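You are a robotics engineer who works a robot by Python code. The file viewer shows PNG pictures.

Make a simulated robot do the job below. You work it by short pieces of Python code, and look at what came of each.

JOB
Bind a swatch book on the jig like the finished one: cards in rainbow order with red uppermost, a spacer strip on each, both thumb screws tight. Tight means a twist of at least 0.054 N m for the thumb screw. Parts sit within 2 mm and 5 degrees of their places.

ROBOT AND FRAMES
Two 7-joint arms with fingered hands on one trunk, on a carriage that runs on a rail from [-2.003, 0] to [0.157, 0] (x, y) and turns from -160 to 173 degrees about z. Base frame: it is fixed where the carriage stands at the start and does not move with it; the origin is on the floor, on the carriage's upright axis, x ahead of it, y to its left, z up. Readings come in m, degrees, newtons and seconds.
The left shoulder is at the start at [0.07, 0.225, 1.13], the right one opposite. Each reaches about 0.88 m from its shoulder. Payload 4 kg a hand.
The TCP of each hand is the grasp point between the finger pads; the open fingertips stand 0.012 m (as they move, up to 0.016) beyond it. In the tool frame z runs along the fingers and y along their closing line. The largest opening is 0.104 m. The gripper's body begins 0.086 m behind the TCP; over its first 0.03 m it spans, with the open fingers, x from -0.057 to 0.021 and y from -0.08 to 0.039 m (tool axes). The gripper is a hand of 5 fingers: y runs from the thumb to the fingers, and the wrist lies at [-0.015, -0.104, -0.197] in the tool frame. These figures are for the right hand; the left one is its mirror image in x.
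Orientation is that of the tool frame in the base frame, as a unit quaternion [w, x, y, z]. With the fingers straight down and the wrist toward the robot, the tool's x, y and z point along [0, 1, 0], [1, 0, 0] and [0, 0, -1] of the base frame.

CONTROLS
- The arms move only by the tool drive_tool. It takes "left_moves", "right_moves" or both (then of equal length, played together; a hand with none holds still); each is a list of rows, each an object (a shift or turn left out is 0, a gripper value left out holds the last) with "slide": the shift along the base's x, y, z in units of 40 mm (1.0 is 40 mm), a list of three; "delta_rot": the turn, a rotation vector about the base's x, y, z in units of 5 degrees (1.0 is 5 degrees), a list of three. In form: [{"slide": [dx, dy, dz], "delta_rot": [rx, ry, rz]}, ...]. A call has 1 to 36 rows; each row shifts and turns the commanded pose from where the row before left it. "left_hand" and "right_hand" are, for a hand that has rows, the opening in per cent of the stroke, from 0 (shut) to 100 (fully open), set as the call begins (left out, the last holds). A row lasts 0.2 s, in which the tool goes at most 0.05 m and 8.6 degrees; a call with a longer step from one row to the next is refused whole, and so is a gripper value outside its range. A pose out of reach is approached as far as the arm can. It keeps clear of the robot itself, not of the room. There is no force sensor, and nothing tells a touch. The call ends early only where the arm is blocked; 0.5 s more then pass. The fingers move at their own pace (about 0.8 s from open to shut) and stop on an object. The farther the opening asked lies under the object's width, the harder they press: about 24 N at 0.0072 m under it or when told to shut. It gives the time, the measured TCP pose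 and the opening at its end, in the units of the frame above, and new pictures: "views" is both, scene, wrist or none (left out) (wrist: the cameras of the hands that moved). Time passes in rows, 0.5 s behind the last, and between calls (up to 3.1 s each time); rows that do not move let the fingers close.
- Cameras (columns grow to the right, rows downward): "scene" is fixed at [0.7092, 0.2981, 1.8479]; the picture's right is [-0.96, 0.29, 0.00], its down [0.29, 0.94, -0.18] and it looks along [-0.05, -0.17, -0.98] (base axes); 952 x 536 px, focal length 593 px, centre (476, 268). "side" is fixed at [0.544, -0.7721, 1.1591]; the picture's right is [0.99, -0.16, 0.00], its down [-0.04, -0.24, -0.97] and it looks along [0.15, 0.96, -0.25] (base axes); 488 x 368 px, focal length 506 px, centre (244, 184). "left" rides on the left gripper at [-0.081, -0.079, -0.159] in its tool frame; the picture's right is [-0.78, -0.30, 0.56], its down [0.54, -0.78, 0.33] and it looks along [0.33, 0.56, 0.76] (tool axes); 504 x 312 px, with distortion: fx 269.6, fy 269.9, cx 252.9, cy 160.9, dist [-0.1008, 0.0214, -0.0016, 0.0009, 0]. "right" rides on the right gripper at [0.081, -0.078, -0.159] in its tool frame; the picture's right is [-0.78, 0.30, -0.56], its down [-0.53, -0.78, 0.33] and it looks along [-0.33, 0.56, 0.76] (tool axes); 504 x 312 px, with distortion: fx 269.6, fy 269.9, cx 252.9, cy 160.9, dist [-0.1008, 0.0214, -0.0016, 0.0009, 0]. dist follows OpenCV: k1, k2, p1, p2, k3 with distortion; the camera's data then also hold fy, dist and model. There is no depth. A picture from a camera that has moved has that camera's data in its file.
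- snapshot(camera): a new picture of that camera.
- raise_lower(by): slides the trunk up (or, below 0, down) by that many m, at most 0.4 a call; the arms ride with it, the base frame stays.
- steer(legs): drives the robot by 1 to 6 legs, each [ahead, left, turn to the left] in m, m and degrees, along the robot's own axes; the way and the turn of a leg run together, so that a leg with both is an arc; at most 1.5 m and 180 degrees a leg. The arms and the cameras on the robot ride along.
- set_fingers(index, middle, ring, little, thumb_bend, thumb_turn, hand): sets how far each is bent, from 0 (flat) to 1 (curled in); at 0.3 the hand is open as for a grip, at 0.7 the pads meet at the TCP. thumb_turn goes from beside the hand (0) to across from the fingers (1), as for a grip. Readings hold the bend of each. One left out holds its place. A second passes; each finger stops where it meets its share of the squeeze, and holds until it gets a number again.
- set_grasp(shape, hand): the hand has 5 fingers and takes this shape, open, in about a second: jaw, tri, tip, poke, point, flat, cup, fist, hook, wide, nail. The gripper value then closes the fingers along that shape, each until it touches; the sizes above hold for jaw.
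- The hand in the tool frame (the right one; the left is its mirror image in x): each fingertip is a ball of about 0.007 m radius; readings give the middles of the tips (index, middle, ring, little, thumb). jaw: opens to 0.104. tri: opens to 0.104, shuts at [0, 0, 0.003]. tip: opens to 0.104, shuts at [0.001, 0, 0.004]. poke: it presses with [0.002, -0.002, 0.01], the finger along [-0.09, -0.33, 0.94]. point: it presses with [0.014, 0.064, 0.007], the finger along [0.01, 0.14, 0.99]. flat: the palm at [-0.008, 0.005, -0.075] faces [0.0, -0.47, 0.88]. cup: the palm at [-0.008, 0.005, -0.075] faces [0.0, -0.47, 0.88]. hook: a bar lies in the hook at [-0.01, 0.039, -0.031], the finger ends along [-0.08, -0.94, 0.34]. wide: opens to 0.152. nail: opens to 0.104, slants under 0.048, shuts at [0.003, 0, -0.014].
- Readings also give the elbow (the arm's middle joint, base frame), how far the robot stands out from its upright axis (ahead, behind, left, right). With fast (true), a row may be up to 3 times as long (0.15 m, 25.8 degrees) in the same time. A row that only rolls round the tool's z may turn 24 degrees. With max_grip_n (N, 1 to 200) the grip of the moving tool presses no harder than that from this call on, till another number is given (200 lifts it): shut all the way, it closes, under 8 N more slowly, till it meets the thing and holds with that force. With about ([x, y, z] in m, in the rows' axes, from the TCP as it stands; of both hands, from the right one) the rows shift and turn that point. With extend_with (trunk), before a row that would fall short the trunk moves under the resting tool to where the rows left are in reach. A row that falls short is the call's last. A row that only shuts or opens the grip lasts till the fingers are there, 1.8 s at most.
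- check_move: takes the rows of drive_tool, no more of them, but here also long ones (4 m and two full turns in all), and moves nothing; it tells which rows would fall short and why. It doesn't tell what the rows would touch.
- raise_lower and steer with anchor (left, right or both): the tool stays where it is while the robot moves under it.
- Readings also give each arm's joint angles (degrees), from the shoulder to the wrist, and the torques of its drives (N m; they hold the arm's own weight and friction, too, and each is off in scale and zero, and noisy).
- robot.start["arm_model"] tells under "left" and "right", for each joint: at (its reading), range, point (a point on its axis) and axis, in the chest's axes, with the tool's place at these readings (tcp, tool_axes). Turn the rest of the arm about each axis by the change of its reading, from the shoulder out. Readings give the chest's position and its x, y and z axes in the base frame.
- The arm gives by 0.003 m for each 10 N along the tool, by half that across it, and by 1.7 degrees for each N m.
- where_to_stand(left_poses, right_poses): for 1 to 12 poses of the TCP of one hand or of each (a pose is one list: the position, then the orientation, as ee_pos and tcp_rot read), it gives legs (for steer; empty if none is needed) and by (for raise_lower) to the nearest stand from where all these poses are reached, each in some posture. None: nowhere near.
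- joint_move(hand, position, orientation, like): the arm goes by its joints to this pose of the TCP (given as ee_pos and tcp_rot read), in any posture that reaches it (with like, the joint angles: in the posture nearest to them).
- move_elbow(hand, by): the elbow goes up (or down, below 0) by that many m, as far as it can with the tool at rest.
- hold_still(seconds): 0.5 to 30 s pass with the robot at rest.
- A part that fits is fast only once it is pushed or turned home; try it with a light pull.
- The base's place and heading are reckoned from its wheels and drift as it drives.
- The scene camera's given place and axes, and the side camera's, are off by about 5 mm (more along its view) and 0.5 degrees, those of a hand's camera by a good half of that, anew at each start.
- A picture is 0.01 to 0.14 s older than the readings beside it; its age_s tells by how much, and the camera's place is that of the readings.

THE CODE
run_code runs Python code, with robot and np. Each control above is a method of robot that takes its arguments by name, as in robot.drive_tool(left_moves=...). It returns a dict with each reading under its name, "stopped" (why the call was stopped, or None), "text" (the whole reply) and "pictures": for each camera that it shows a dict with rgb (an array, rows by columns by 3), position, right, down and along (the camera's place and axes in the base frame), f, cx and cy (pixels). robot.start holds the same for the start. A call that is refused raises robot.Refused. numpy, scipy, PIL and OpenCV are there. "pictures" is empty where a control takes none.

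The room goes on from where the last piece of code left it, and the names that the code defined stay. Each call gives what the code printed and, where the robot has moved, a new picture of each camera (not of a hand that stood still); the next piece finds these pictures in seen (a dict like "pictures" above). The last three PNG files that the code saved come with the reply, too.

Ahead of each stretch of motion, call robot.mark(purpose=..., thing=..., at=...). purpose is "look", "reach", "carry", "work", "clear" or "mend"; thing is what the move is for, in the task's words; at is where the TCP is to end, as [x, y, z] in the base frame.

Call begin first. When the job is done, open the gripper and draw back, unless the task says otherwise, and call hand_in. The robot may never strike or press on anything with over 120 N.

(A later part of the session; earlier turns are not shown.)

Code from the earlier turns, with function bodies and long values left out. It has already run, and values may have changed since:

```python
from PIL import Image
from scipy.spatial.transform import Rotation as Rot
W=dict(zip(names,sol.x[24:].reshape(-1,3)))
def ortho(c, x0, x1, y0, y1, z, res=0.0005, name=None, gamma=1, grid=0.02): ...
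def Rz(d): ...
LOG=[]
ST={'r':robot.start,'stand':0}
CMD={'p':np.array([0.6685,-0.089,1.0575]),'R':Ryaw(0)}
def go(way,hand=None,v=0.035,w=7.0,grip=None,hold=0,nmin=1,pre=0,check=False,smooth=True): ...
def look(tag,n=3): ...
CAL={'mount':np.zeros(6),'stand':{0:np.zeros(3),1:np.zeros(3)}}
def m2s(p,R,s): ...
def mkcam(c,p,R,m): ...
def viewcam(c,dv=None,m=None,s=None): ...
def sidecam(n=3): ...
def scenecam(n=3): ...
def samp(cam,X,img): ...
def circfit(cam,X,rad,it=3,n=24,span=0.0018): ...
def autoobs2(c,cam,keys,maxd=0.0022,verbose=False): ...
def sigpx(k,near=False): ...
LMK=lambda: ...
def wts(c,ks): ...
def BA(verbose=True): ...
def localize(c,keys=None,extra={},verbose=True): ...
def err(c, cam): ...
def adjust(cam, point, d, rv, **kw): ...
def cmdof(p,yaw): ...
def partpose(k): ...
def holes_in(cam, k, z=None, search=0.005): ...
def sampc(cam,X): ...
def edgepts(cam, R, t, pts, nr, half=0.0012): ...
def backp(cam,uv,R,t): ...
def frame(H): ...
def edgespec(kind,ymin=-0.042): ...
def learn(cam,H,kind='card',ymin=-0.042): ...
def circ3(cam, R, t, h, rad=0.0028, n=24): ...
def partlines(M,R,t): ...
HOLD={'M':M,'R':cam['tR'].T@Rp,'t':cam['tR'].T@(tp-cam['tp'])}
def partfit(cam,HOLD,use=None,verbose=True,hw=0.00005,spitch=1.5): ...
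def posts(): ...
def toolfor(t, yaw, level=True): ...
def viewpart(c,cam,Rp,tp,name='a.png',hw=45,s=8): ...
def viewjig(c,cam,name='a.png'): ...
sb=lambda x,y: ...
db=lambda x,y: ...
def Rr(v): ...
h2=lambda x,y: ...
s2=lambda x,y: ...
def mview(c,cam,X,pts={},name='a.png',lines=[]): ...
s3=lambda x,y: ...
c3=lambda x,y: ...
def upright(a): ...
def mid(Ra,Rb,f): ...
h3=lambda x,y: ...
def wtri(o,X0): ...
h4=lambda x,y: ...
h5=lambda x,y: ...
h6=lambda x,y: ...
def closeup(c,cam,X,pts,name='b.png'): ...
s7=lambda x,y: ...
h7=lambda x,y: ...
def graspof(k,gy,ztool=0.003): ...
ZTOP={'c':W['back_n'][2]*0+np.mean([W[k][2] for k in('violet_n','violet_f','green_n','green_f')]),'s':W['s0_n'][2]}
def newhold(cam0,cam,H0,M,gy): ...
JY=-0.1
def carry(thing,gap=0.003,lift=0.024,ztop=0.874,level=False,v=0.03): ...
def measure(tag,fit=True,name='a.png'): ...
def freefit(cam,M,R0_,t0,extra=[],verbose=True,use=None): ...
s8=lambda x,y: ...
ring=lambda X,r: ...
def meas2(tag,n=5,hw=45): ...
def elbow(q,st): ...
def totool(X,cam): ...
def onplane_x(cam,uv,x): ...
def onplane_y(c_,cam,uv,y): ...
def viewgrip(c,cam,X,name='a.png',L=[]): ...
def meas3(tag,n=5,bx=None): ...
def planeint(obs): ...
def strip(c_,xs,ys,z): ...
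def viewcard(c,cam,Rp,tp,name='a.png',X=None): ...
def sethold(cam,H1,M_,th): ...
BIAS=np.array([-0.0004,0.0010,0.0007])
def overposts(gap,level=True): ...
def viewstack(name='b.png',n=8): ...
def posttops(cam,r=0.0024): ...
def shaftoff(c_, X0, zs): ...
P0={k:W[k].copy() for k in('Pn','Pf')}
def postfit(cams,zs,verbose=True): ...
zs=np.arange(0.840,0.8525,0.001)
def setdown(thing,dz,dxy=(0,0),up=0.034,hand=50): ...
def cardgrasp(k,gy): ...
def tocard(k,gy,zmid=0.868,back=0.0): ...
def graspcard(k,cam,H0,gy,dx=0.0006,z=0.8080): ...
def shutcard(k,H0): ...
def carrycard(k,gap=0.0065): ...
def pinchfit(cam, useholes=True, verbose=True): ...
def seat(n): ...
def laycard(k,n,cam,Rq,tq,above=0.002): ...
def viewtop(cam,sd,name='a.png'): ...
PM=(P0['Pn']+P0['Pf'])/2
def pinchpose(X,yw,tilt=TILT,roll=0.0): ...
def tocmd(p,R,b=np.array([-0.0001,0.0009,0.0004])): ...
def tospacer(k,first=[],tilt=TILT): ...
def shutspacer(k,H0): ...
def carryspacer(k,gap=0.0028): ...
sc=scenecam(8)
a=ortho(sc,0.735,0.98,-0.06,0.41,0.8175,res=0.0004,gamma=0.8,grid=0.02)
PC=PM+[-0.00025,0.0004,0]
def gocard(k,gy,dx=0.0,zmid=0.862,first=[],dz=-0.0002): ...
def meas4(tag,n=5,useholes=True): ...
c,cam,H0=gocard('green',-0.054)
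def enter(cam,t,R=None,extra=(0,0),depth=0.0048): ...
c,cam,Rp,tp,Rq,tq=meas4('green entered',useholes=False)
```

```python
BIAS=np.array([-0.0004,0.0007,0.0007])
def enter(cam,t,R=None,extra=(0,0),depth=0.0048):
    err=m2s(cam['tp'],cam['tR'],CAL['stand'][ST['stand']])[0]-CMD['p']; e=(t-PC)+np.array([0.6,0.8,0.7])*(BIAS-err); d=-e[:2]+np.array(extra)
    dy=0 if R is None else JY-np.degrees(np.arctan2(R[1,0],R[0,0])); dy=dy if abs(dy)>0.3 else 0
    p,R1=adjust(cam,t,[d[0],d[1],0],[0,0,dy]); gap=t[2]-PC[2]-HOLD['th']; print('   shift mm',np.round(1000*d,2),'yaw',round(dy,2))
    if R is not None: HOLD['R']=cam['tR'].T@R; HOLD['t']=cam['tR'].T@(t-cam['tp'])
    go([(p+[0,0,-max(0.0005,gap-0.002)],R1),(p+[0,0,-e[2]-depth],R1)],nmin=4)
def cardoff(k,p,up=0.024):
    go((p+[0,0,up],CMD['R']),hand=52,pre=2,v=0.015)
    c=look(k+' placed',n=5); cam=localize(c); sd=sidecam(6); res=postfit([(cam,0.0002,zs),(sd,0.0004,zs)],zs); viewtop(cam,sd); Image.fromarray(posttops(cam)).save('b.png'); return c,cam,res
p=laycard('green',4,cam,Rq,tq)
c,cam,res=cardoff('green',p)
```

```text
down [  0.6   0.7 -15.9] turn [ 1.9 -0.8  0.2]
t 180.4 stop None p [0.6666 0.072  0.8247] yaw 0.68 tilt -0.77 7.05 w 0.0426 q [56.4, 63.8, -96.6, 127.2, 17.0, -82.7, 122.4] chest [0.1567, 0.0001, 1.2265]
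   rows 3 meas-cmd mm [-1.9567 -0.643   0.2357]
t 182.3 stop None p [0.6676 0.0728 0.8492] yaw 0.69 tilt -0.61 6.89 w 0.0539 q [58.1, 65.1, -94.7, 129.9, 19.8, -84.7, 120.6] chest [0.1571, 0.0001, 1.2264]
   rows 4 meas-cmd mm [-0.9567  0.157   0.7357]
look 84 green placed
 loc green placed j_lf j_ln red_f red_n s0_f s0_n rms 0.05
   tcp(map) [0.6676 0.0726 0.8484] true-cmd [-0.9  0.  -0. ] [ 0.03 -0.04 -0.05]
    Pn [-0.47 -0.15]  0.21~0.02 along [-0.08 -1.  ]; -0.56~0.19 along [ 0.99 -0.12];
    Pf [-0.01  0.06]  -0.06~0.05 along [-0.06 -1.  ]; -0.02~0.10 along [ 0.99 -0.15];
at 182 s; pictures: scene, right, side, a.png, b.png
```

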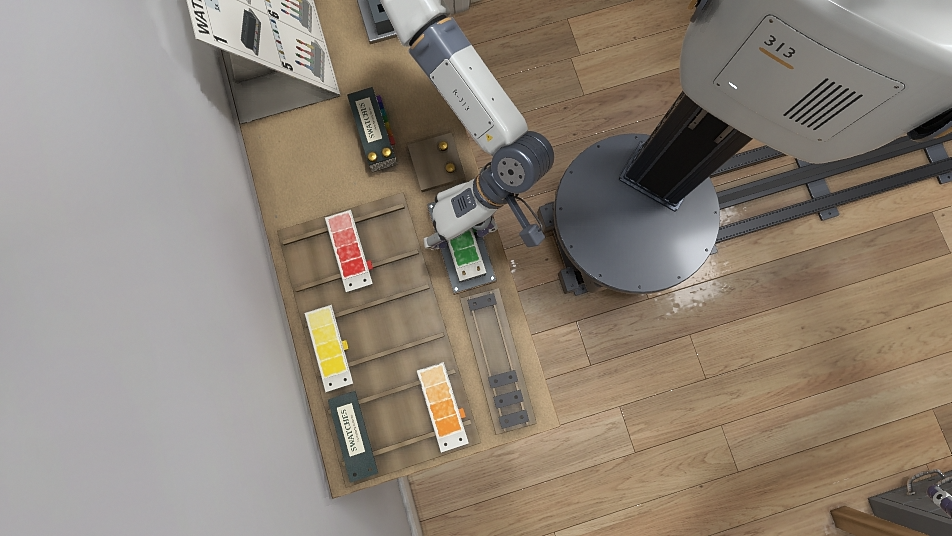

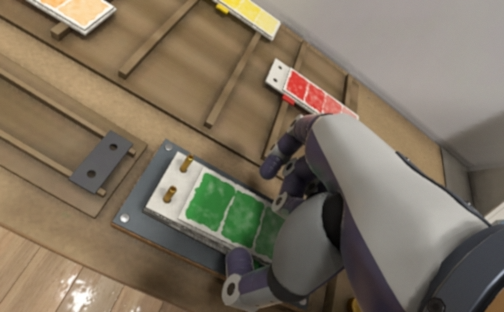

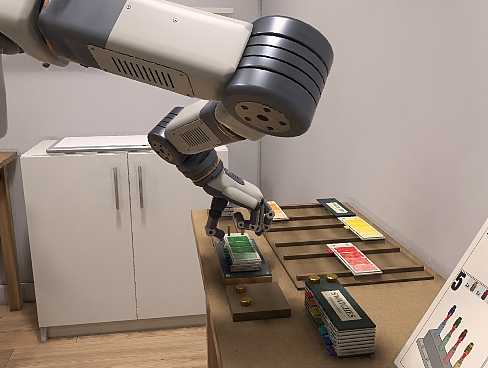

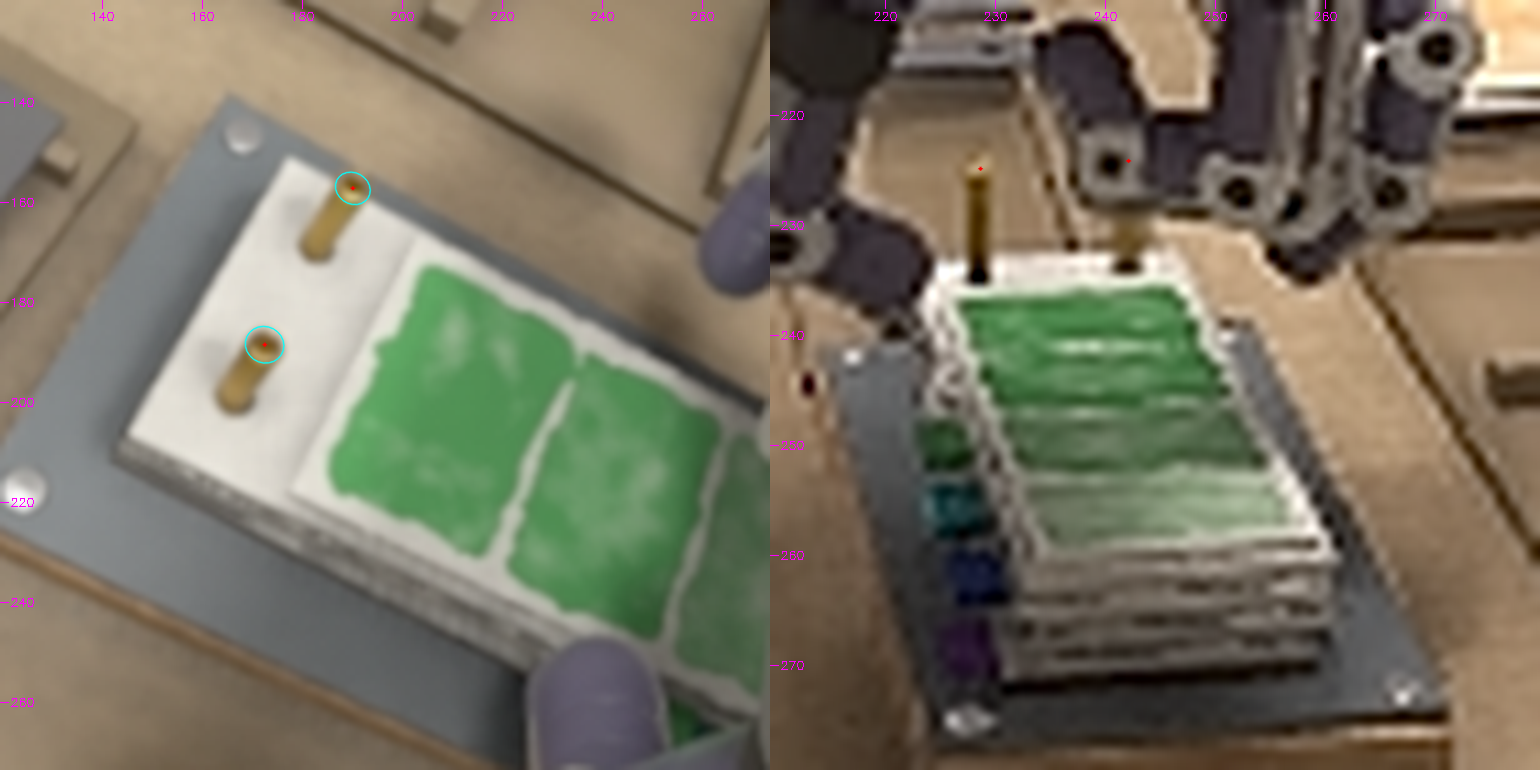

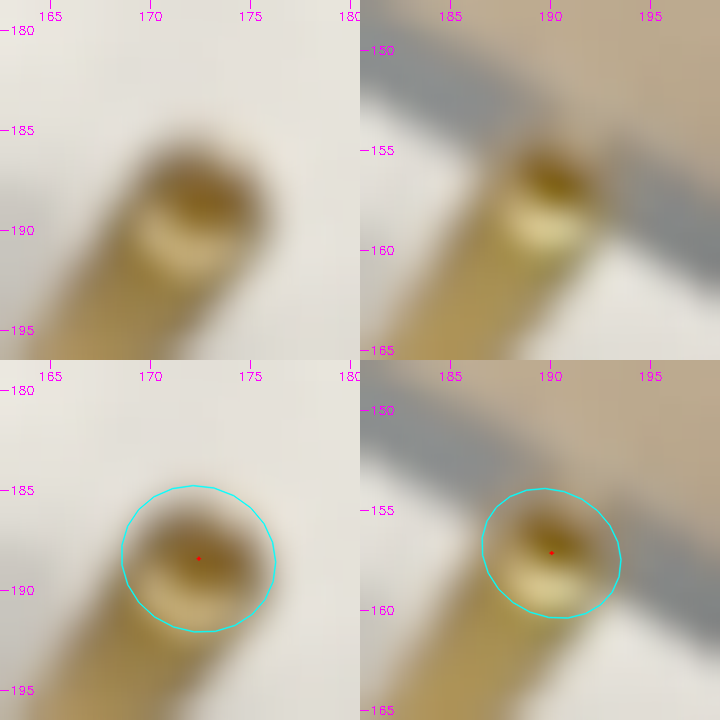

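```python
PC=PM+[-0.0002,0.0,0]; TILT=6.0
c,cam,H0=tospacer('s4',[(CMD['p']+[0,0.035,0.011],CMD['R']),([0.668,0.21,0.858],CMD['R'])],tilt=6.0)
c,cam=shutspacer('s4',H0)
c,cam,Rp,tp=carryspacer('s4')
```

```text
t 184.7 stop None p [0.6695 0.3158 0.807 ] yaw -1.80 tilt -0.23 6.17 w 0.0539 q [62.8, 22.7, -91.5, 86.9, 28.5, -87.3, 117.9] chest [0.157, -0.0001, 1.2283]
   rows 11 meas-cmd mm [-0.2076  0.6278  0.2252]
look 85 at s4
 loc at s4 orange_f orange_n red_f red_n s4_f s4_n s5_f s5_n s6_f s6_n yellow_f yellow_n rms 0.09
   tcp(map) [0.6688 0.3163 0.8073] true-cmd [-0.8  1.2  0.5] [ 0.2  -0.24  0.06]
   hole [0.6561 0.3166 0.8165] r 2.74 e 0.05 con 2.7
   hole [0.6821 0.3157 0.8164] r 2.76 e 0.04 con 1.6
   spacing 26.04 yaw -1.86
   off mm [-0.74  0.31  0.09] moved [[0.0, -0.04], [0.07, -0.09]]
t 186.0 stop None p [0.6695 0.3156 0.8075] yaw -1.80 tilt -0.23 6.17 w 0.0419 q [62.9, 22.8, -91.5, 87.0, 28.5, -87.3, 117.9] chest [0.1569, -0.0001, 1.2283]
   tips [[0.0011, 0.0283, -0.0139], [-0.0085, -0.0034, -0.0516], [-0.0252, -0.0064, -0.0592], [-0.0362, -0.0082, -0.0655], [0.0006, -0.0286, -0.0152]] [0.63, 0.96, 0.98, 0.99, 0.42, 1.0]
look 86 s4 gripped
 loc s4 gripped orange_f orange_n red_f red_n s5_f s5_n s6_f s6_n yellow_f yellow_n rms 0.11
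   tcp(map) [0.669  0.3161 0.8078] true-cmd [-0.7  1.1  1. ] [ 0.23 -0.27  0.07]
   hole [0.6562 0.3165 0.8165] r 2.76 e 0.04 con 2.0
   hole [0.6823 0.3157 0.8164] r 2.79 e 0.15 con 1.6
   spacing 26.06 yaw -1.90
   hold [ 0.0009  0.0003 -0.0086]
t 188.6 stop None p [0.6677 0.1277 0.8524] yaw 0.07 tilt -1.71 6.24 w 0.0419 q [60.2, 54.8, -93.3, 124.2, 22.5, -90.5, 120.8] chest [0.1571, 0.0003, 1.2284]
   rows 11 meas-cmd mm [-0.4957  1.4081  0.7704]
[[0.0011, 0.0283, -0.0139], [-0.0086, -0.0028, -0.057], [-0.0252, -0.005, -0.0641], [-0.0357, -0.0067, -0.0684], [0.0006, -0.0286, -0.0152]]
look 87 s4 over posts
 loc s4 over posts j_lf j_ln red_f red_n s0_f s0_n rms 0.07
   tcp(map) [0.6674 0.1266 0.8523] true-cmd [-0.8  0.4  0.7] [-0.04 -0.09 -0.  ]
   as held [-0.37 -0.34  4.81] [-0.04 -0.09 -0.1 ]
   holes seen-held [[0.16, -0.15], [-0.1, 0.19]] ['2.85/0.37/3.0', '2.50/0.26/2.3']
   edge left [ 0.6  0.7  0.7  0.8  0.7  0.4  0.5  0.5  0.5 -0.3  0.1  0.5]
   edge right [ 0.5  0.4 -1.2 -0.4  0.2 -0.4 -0.5 -0.1 -0.2]
at 189 s; pictures: scene, right, side, a.png
```

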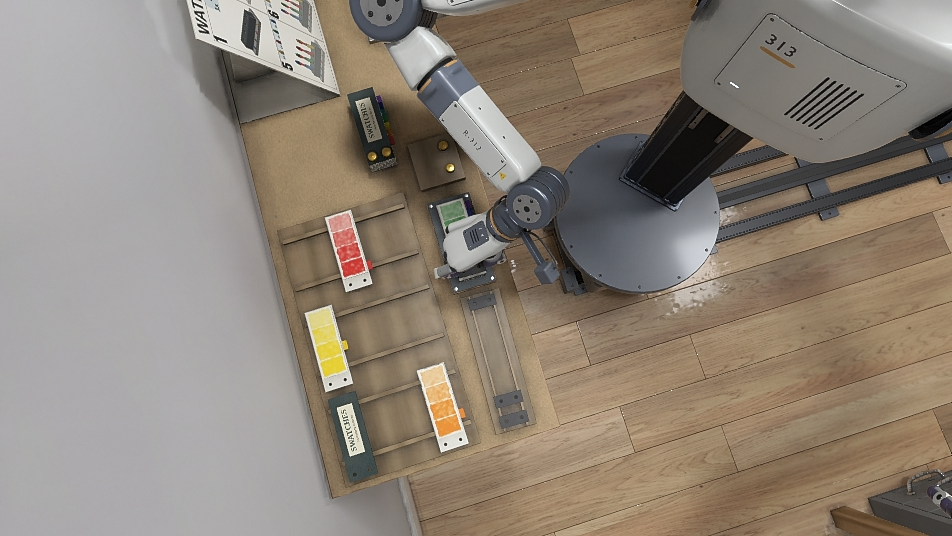

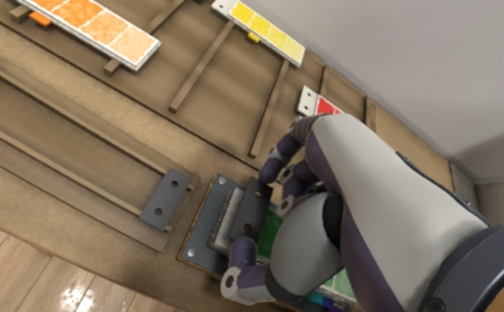

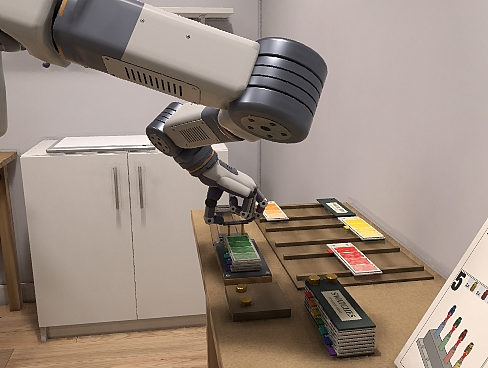

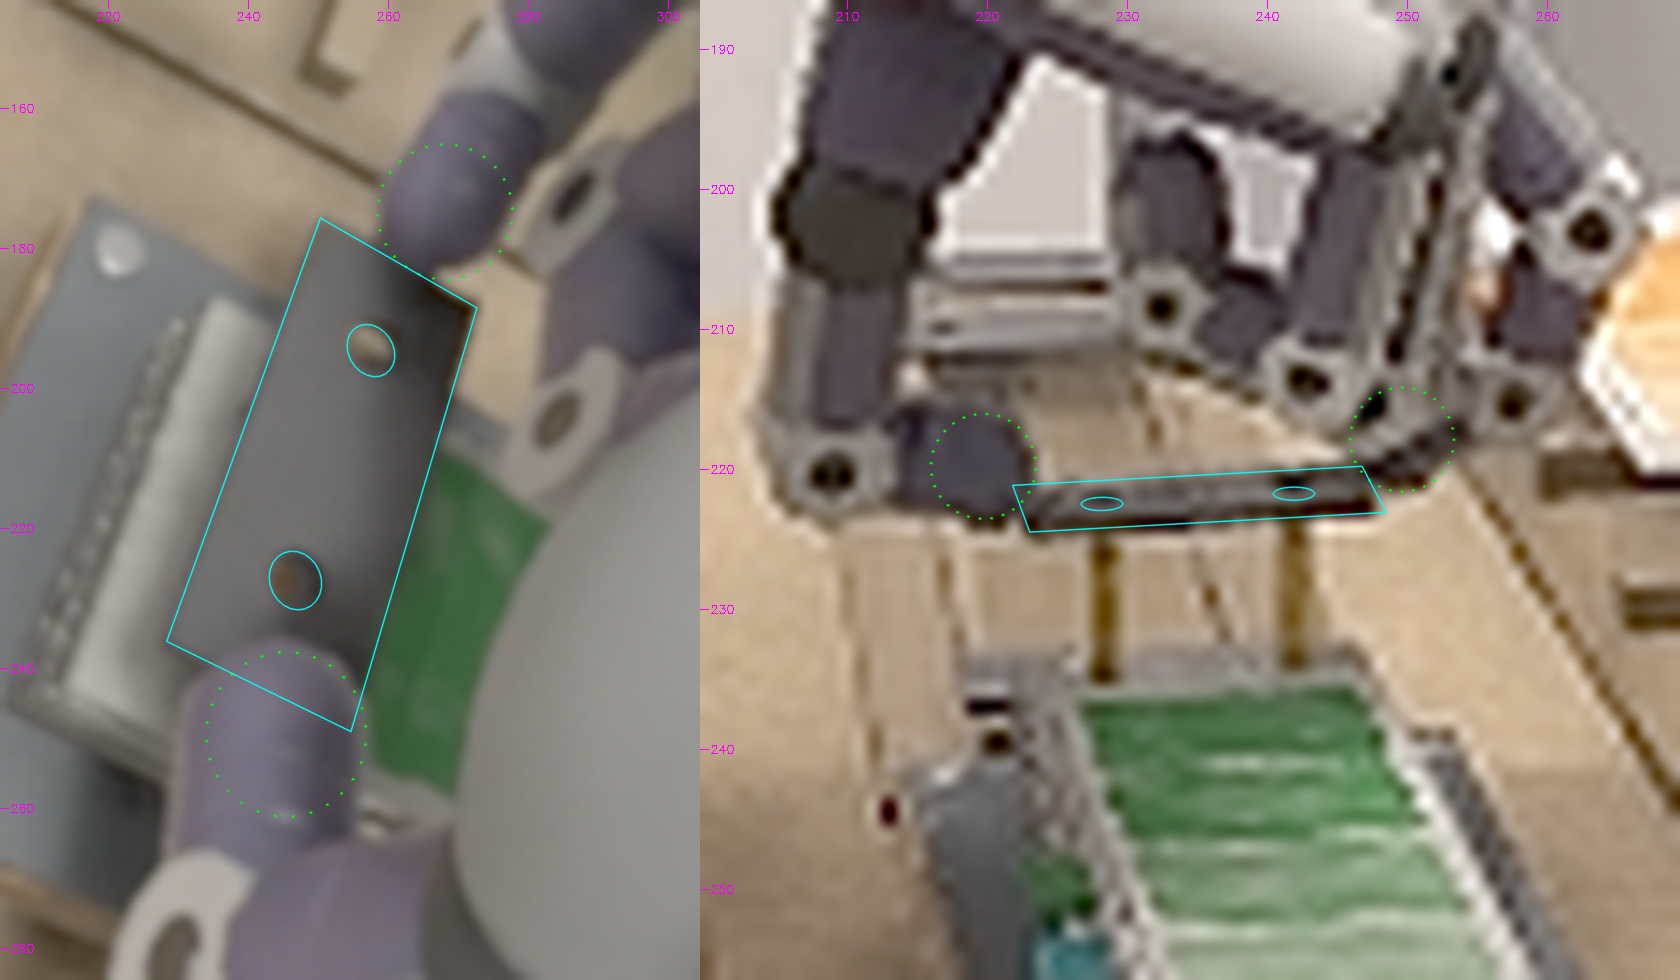

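```python
def through(cam):
    # brass seen at both post tips?
    out=[]
    for k in P0:
        X=P0[k]+(PC-PM)+[0,0,-0.001]; th=np.linspace(0,2*np.pi,8,endpoint=False); P=np.vstack([X,X+0.0012*np.c_[np.cos(th),np.sin(th),0*th]])
        v=np.stack([samp(cam,P,cam['rgb'][:,:,j].astype(np.float32)) for j in range(3)],-1).reshape(-1,3); out.append(float(np.median((v[:,0]+v[:,1]-2*v[:,2])/(v.sum(1)+60))))
    return out
print([np.round(through(viewcam(LOG[i])),2) for i in (77,78,82,83,87)])
enter(cam,tp)
c,cam,Rp,tp=meas3('s4 entered'); import shutil; shutil.copy('a.png','c.png'); b_=through(cam); print(b_,ST['r']['right_width'])
if min(b_)>0.17 and ST['r']['right_width']>0.04:
    c,cam,res=setdown('spacer strip',tp[2]-(seat(4)+0.002+0.003),-(tp-PM)[:2]*0.5,up=0.031)
```

```text
[array([0.03, 0.01]), array([0.45, 0.38]), array([0.04, 0.04]), array([0.38, 0.4 ]), array([0.05, 0.01])]
   shift mm [0.16 0.06] yaw 0
t 189.8 stop None p [0.6684 0.1263 0.8415] yaw 0.07 tilt -1.71 6.24 w 0.0419 q [60.5, 54.4, -95.2, 123.0, 21.8, -89.3, 121.9] chest [0.1567, -0.0001, 1.2284]
   rows 4 meas-cmd mm [ 0.0471 -0.0551 -0.5251]
look 88 s4 entered
 loc s4 entered j_lf j_ln red_f red_n s0_f s0_n rms 0.07
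   tcp(map) [0.6681 0.1264 0.842 ] true-cmd [-0.2  0.1 -0. ] [-0.01 -0.14  0.03]
   as held [ 0.33 -0.53 -5.52] [-0.01 -0.14 -0.07]
   holes seen-held [[0.57, 0.01], [0.89, -0.7]] ['2.80/0.41/2.2', '3.27/0.50/1.9']
   edge left [0.6 0.5 0.6 0.5 0.6 0.6 0.4 0.4 0.3 0.5 1.1 0.6]
   edge right [-0.3 -0.2 -0.4 -0.4 -0.  -0.6 -0.4 -0.2 -0.2]
[0.4098632037639618, 0.4070035219192505] 0.0419
t 190.7 stop None p [0.6696 0.1268 0.8297] yaw 0.07 tilt -1.71 6.24 w 0.0419 q [59.2, 53.7, -95.6, 121.3, 20.4, -88.1, 122.4] chest [0.1567, 0.0001, 1.2284]
   rows 3 meas-cmd mm [1.3123 0.1783 0.9768]
t 192.8 stop None p [0.6673 0.1272 0.8594] yaw 0.23 tilt -1.72 6.24 w 0.0526 q [61.3, 55.2, -93.2, 124.9, 23.5, -91.0, 120.5] chest [0.1568, 0.0001, 1.2284]
   rows 5 meas-cmd mm [-0.9877  0.5783 -0.3232]
look 89 spacer strip placed
 loc spacer strip placed j_lf j_ln red_f red_n s0_f s0_n yellow_n rms 0.06
   tcp(map) [0.6678 0.1268 0.8595] true-cmd [-0.5  0.3 -0.2] [-0.01 -0.08  0.07]
    Pn [0.4  0.66]  -0.81~0.15 along [-0.67 -0.74]; 0.28~0.14 along [ 0.99 -0.12];
    Pf [0.94 0.21]  -0.72~0.06 along [-0.55 -0.83]; 1.07~0.05 along [ 0.99 -0.15];
at 193 s; pictures: scene, right, side, c.png, a.png, b.png
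```

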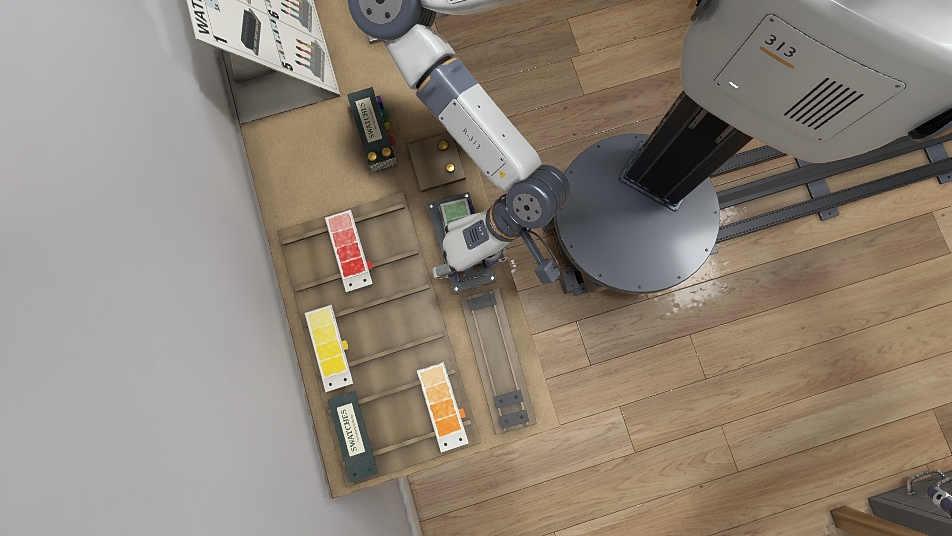

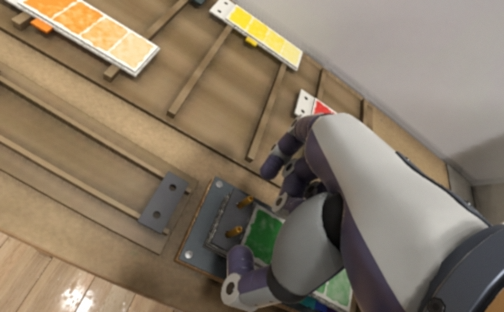

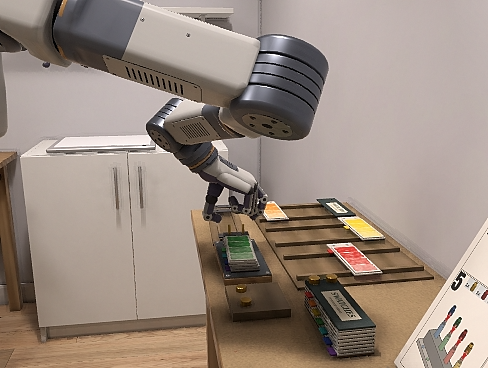

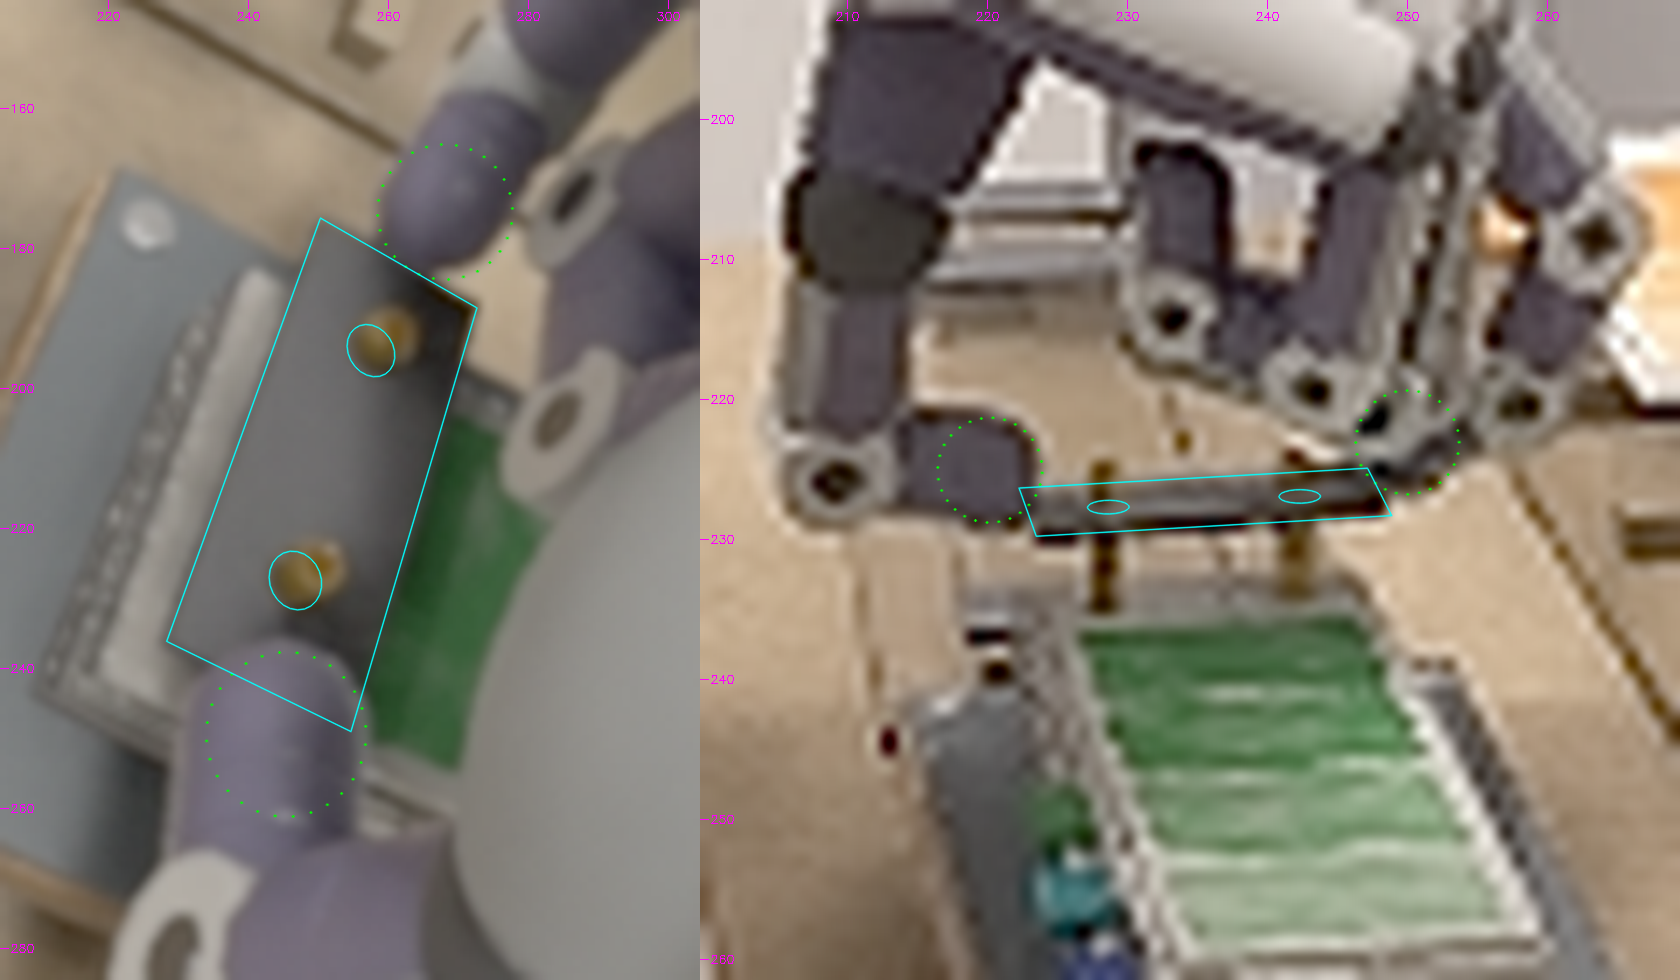

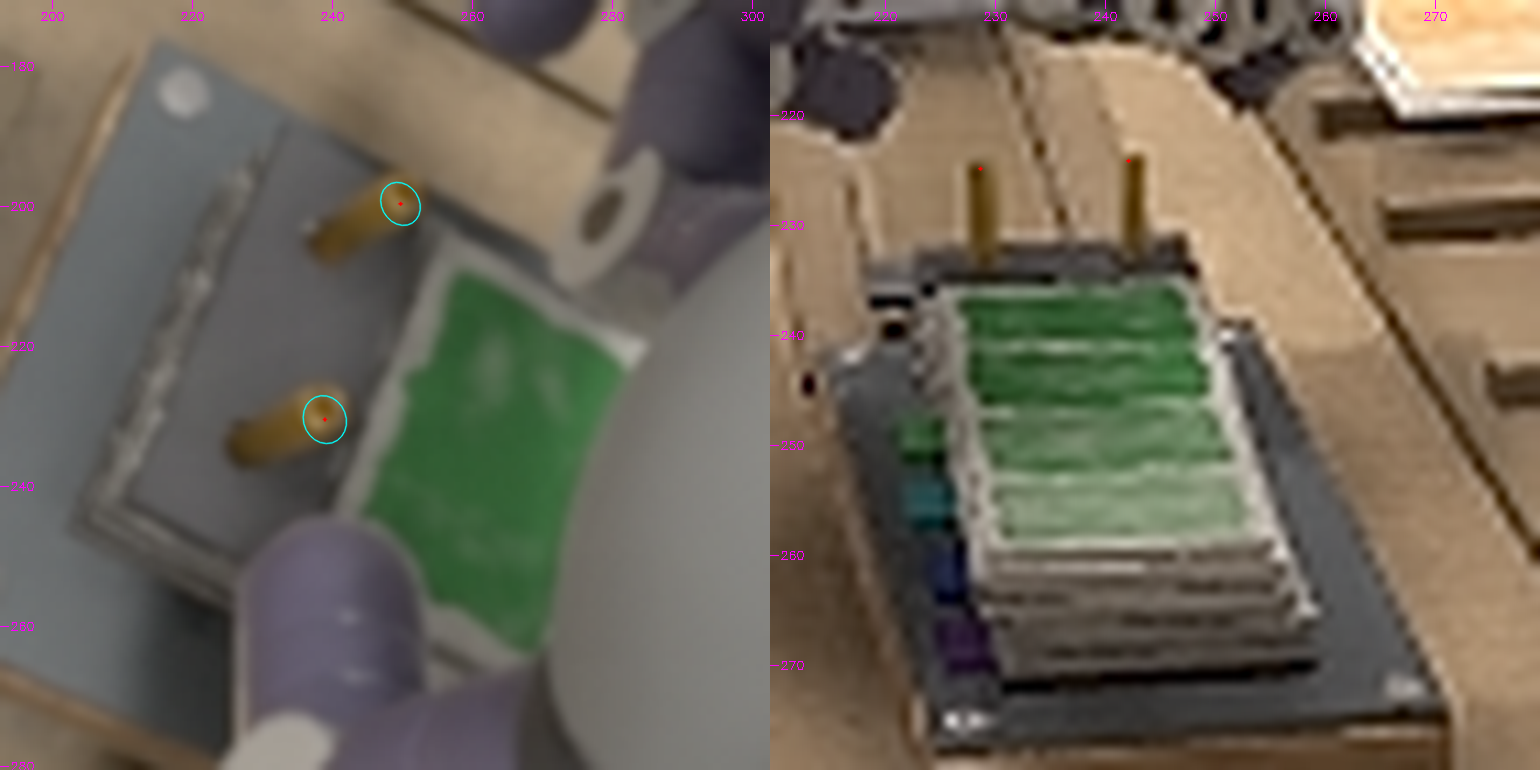

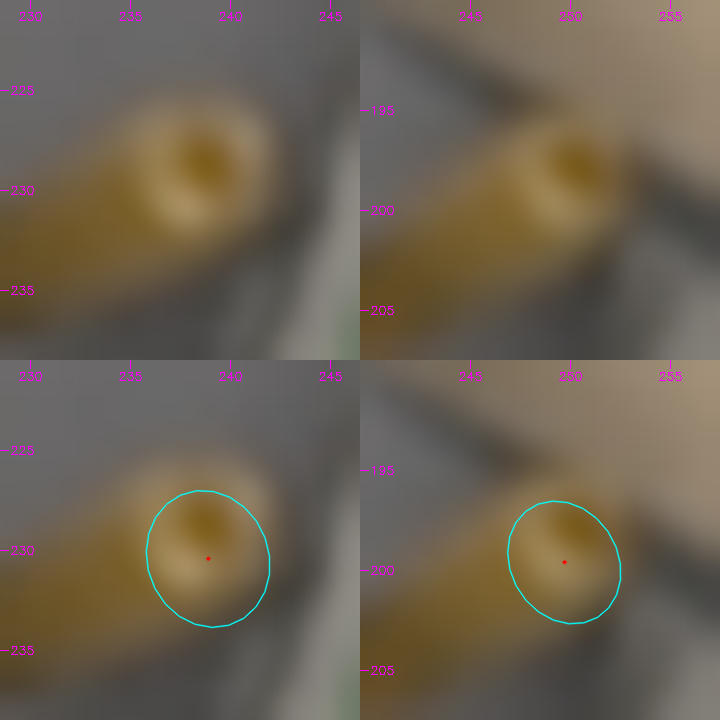

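```python
PC=PM+[0.0006,0.0004,0]
def gohover(k,gy,tilt=6.0,back=0.002,zmid=0.868,first=[]):
    hb,yb=partpose(k); X=hb+Rz(yb)@[0,gy,0]; X[2]=ZTOP['c']; g,Rg=pinchpose(X,yb,tilt); pc,Rc=tocmd(g,Rg,np.array([0.0,0.0009,0.0003]))
    robot.mark(purpose='reach',thing=k+(' card' if k!='front' else ' cover'),at=[float(x) for x in pc])
    h=pc+[-back,0,0.017]; p=CMD['p']; u=(h-p)*[1,1,0]; u/=np.linalg.norm(u)
    go(first+[((p+h)/2*[1,1,0]+[0,0,zmid],Rc),(h-0.01*u+[0,0,0.016],Rc),(h+[0,0,0.005],Rc),(h,Rc)],v=0.04)
    c=look('hover '+k,n=5); cam=localize(c); H0=holes_in(cam,k); viewcard(c,cam,*frame(H0)); return c,cam,H0
c,cam,H0=gohover('yellow',-0.075)
Rh,hc=frame(H0); Image.fromarray(ortho(cam,hc[0]-0.04,hc[0]+0.035,hc[1]-0.09,hc[1]+0.015,0.8175,res=0.00012,gamma=0.7,grid=0.01)).save('b.png')
```

```text
t 195.3 stop None p [0.9364 0.1641 0.8249] yaw 0.48 tilt -0.11 6.24 w 0.0526 q [68.2, 45.2, -89.8, 66.6, 42.8, -53.4, 85.1] chest [0.156, 0.0007, 1.2257]
   rows 10 meas-cmd mm [-0.2916  1.1521 -0.0473]
look 90 hover yellow
 loc hover yellow yellow_f yellow_n rms 0.03
   tcp(map) [0.9362 0.164  0.8247] true-cmd [-0.5  1.1 -0.2] [ 0.14 -0.09 -0.08]
   hole [0.9244 0.2389 0.8175] r 2.60 e 0.05 con 17.3
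   hole [0.9504 0.2391 0.8175] r 2.56 e 0.02 con 18.2
   spacing 26.01 yaw 0.61
at 195 s; pictures: scene, right, side, a.png, b.png
```

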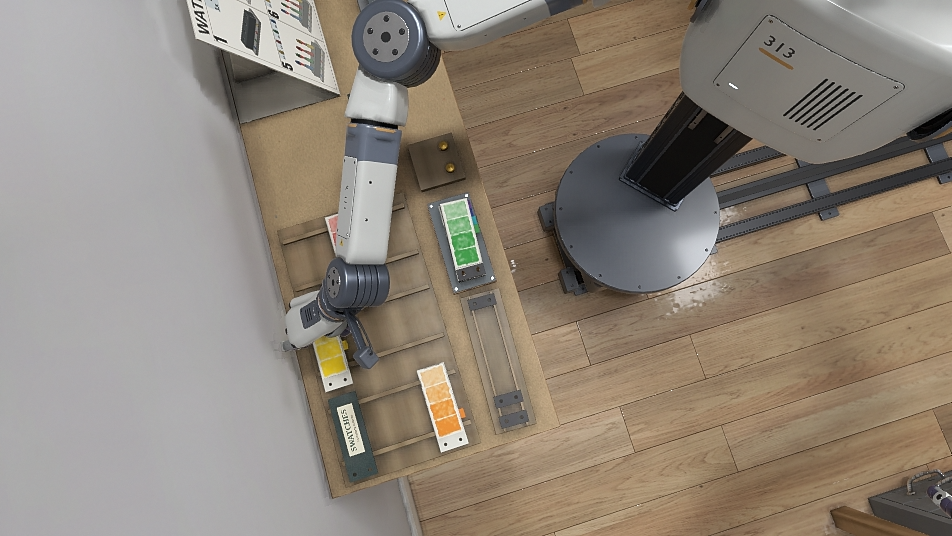

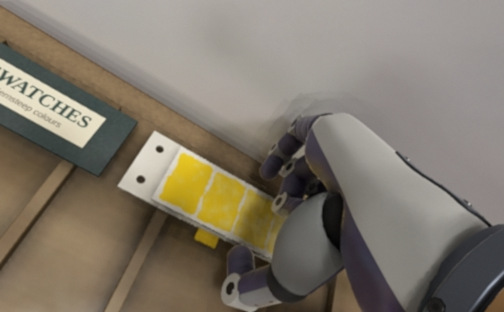

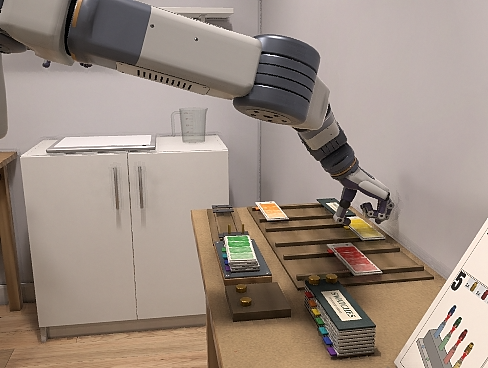

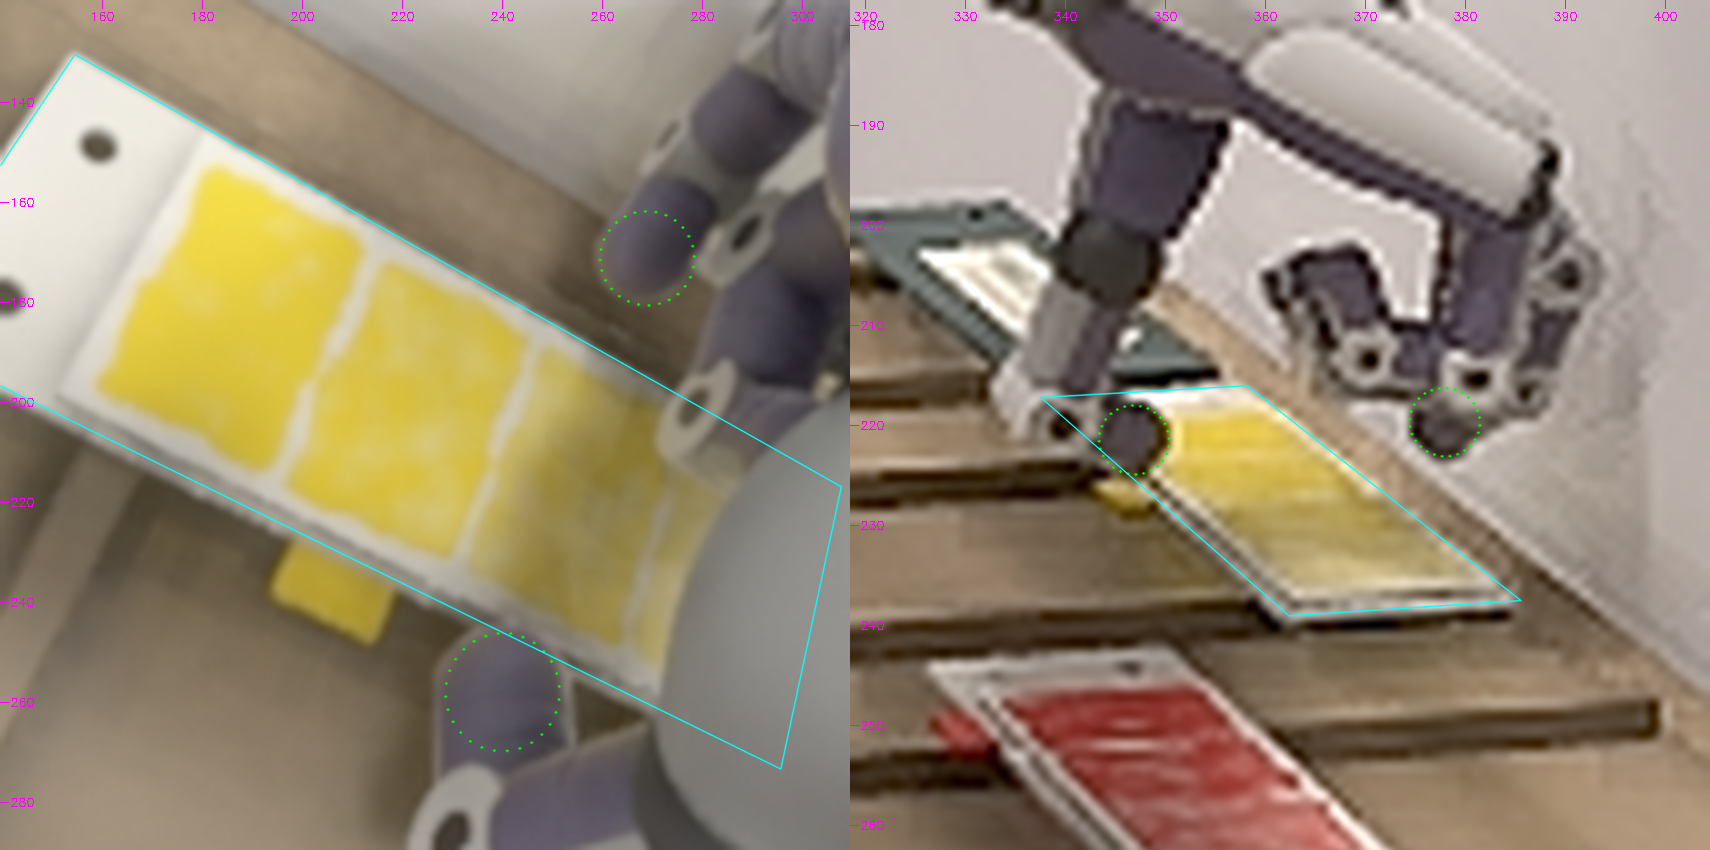

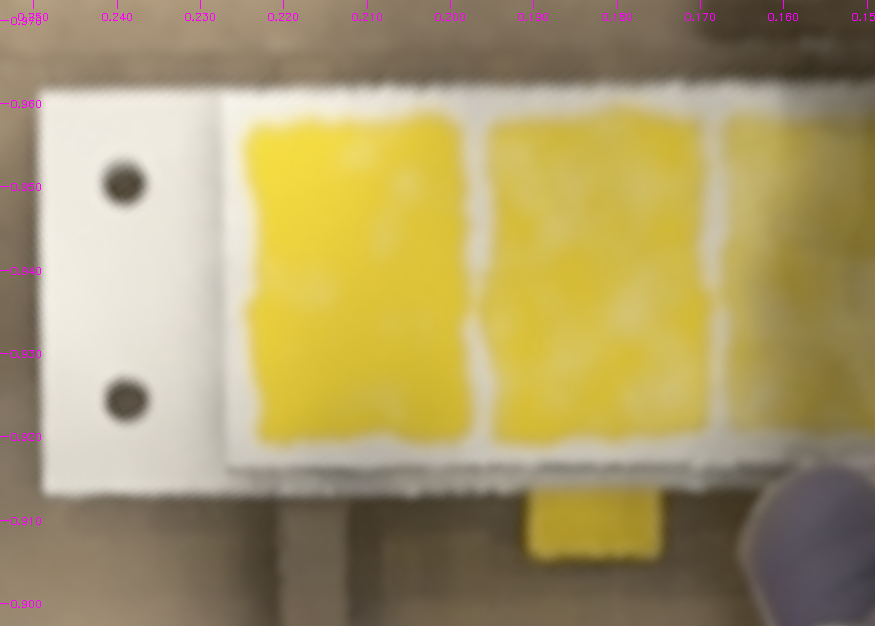

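```python
def graspcard(k,cam,H0,gy,tilt=6.0,dx=0.0,dz=0.0):
    Rh,hc=frame(H0); yw=np.degrees(np.arctan2(Rh[1,0],Rh[0,0])); X=hc+Rh@[dx,gy,0]; X[2]=hc[2]+dz; tgt,Rg=pinchpose(X,yw,tilt)
    off=0.5*(m2s(cam['tp'],cam['tR'],CAL['stand'][ST['stand']])[0]-CMD['p'])+0.5*np.array([0,0.0009,0.0])
    pc,R1=tocmd(tgt,Rg,off)
    go([(pc+[0,0,0.010],R1),(pc,R1)],nmin=4)
    c=look('at '+k,n=4); cam=localize(c); e=1000*(cam['tp']-tgt); H1=holes_in(cam,H0); print('   off mm',np.round(e,2),'card moved',np.round(1000*(H1-H0)[:,:2],2).tolist())
    viewcard(c,cam,*frame(H1),name='b.png')
    if abs(e[0])>1.8 or abs(e[1])>1.8 or not -1.5<e[2]<1.0 or np.abs(H1-H0).max()>0.001: raise RuntimeError('check the pose')
    return shutcard(k,H0)
c,cam=graspcard('yellow',cam,H0,-0.075,dx=-0.0003)
c,cam,Rp,tp,Rq,tq=carrycard('yellow',gap=0.007)
```

```text
t 196.4 stop None p [0.9383 0.1654 0.8089] yaw 0.65 tilt -0.04 6.32 w 0.0526 q [66.7, 44.0, -89.7, 64.1, 42.3, -51.6, 85.2] chest [0.156, 0.0008, 1.2257]
   rows 4 meas-cmd mm [-0.3414  2.5398  0.5608]
look 91 at yellow
 loc at yellow yellow_f yellow_n rms 0.04
   tcp(map) [0.9379 0.1639 0.8092] true-cmd [-0.7  1.2  0.8] [ 0.19 -0.09  0.03]
   hole [0.9244 0.2389 0.8175] r 2.58 e 0.03 con 20.2
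   hole [0.9504 0.2391 0.8175] r 2.57 e 0.03 con 19.2
   spacing 25.98 yaw 0.55
   off mm [-0.48  0.16  0.93] card moved [[0.02, 0.0], [-0.01, -0.02]]
t 197.7 stop None p [0.9384 0.165  0.8087] yaw 0.48 tilt -0.11 6.24 w 0.0422 q [66.7, 43.9, -89.7, 64.0, 42.2, -51.6, 85.2] chest [0.1558, 0.0007, 1.2258]
   tips [[0.0016, 0.0281, -0.0144], [-0.0087, -0.0036, -0.0517], [-0.0246, -0.0067, -0.0599], [-0.0361, -0.0081, -0.0665], [0.0019, -0.0289, -0.0152]] [0.63, 0.96, 0.98, 0.99, 0.42, 1.0]
look 92 yellow gripped
 loc yellow gripped  rms 0.00
   tcp(map) [0.9382 0.1638 0.809 ] true-cmd [-0.4  1.   0.7] [ 0.16 -0.11 -0.06]
   hole [0.9241 0.2388 0.8175] r 2.60 e 0.03 con 19.5
   hole [0.9501 0.2392 0.8175] r 2.52 e 0.04 con 18.0
   spacing 25.97 yaw 0.87
   hold [ 0.0757 -0.0003 -0.0004]
t 201.0 stop None p [0.6665 0.0531 0.8556] yaw -0.18 tilt -0.23 6.40 w 0.0415 q [58.1, 68.7, -94.9, 132.2, 20.3, -84.2, 120.3] chest [0.1562, -0.0004, 1.228]
   rows 14 meas-cmd mm [-2.369   1.7017  0.2809]
[[0.0016, 0.0281, -0.0144], [-0.0089, -0.0028, -0.0565], [-0.0262, -0.0069, -0.0644], [-0.0371, -0.0061, -0.0696], [0.0019, -0.0289, -0.0152]]
look 93 yellow over posts
 loc yellow over posts j_ln red_f red_n s0_f s0_n rms 0.05
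   tcp(map) [0.6671 0.0521 0.8559] true-cmd [-1.8  0.8  0.6] [ 0.1  -0.11  0.23]
   as held [-1.7   0.09  9.23] [ 0.1  -0.11  0.13]
   pinch fit [0.86 0.36 3.23] rot [-4.11  0.08 -1.93] slip mm [-0.14 -0.16 -0.53] ['2.54/0.04', '2.70/0.03'] {'far': '-0.10~0.05', 'near': '-0.11~0.07', 'end': '-0.03~0.04'}
at 201 s; pictures: scene, right, side, b.png, a.png
```

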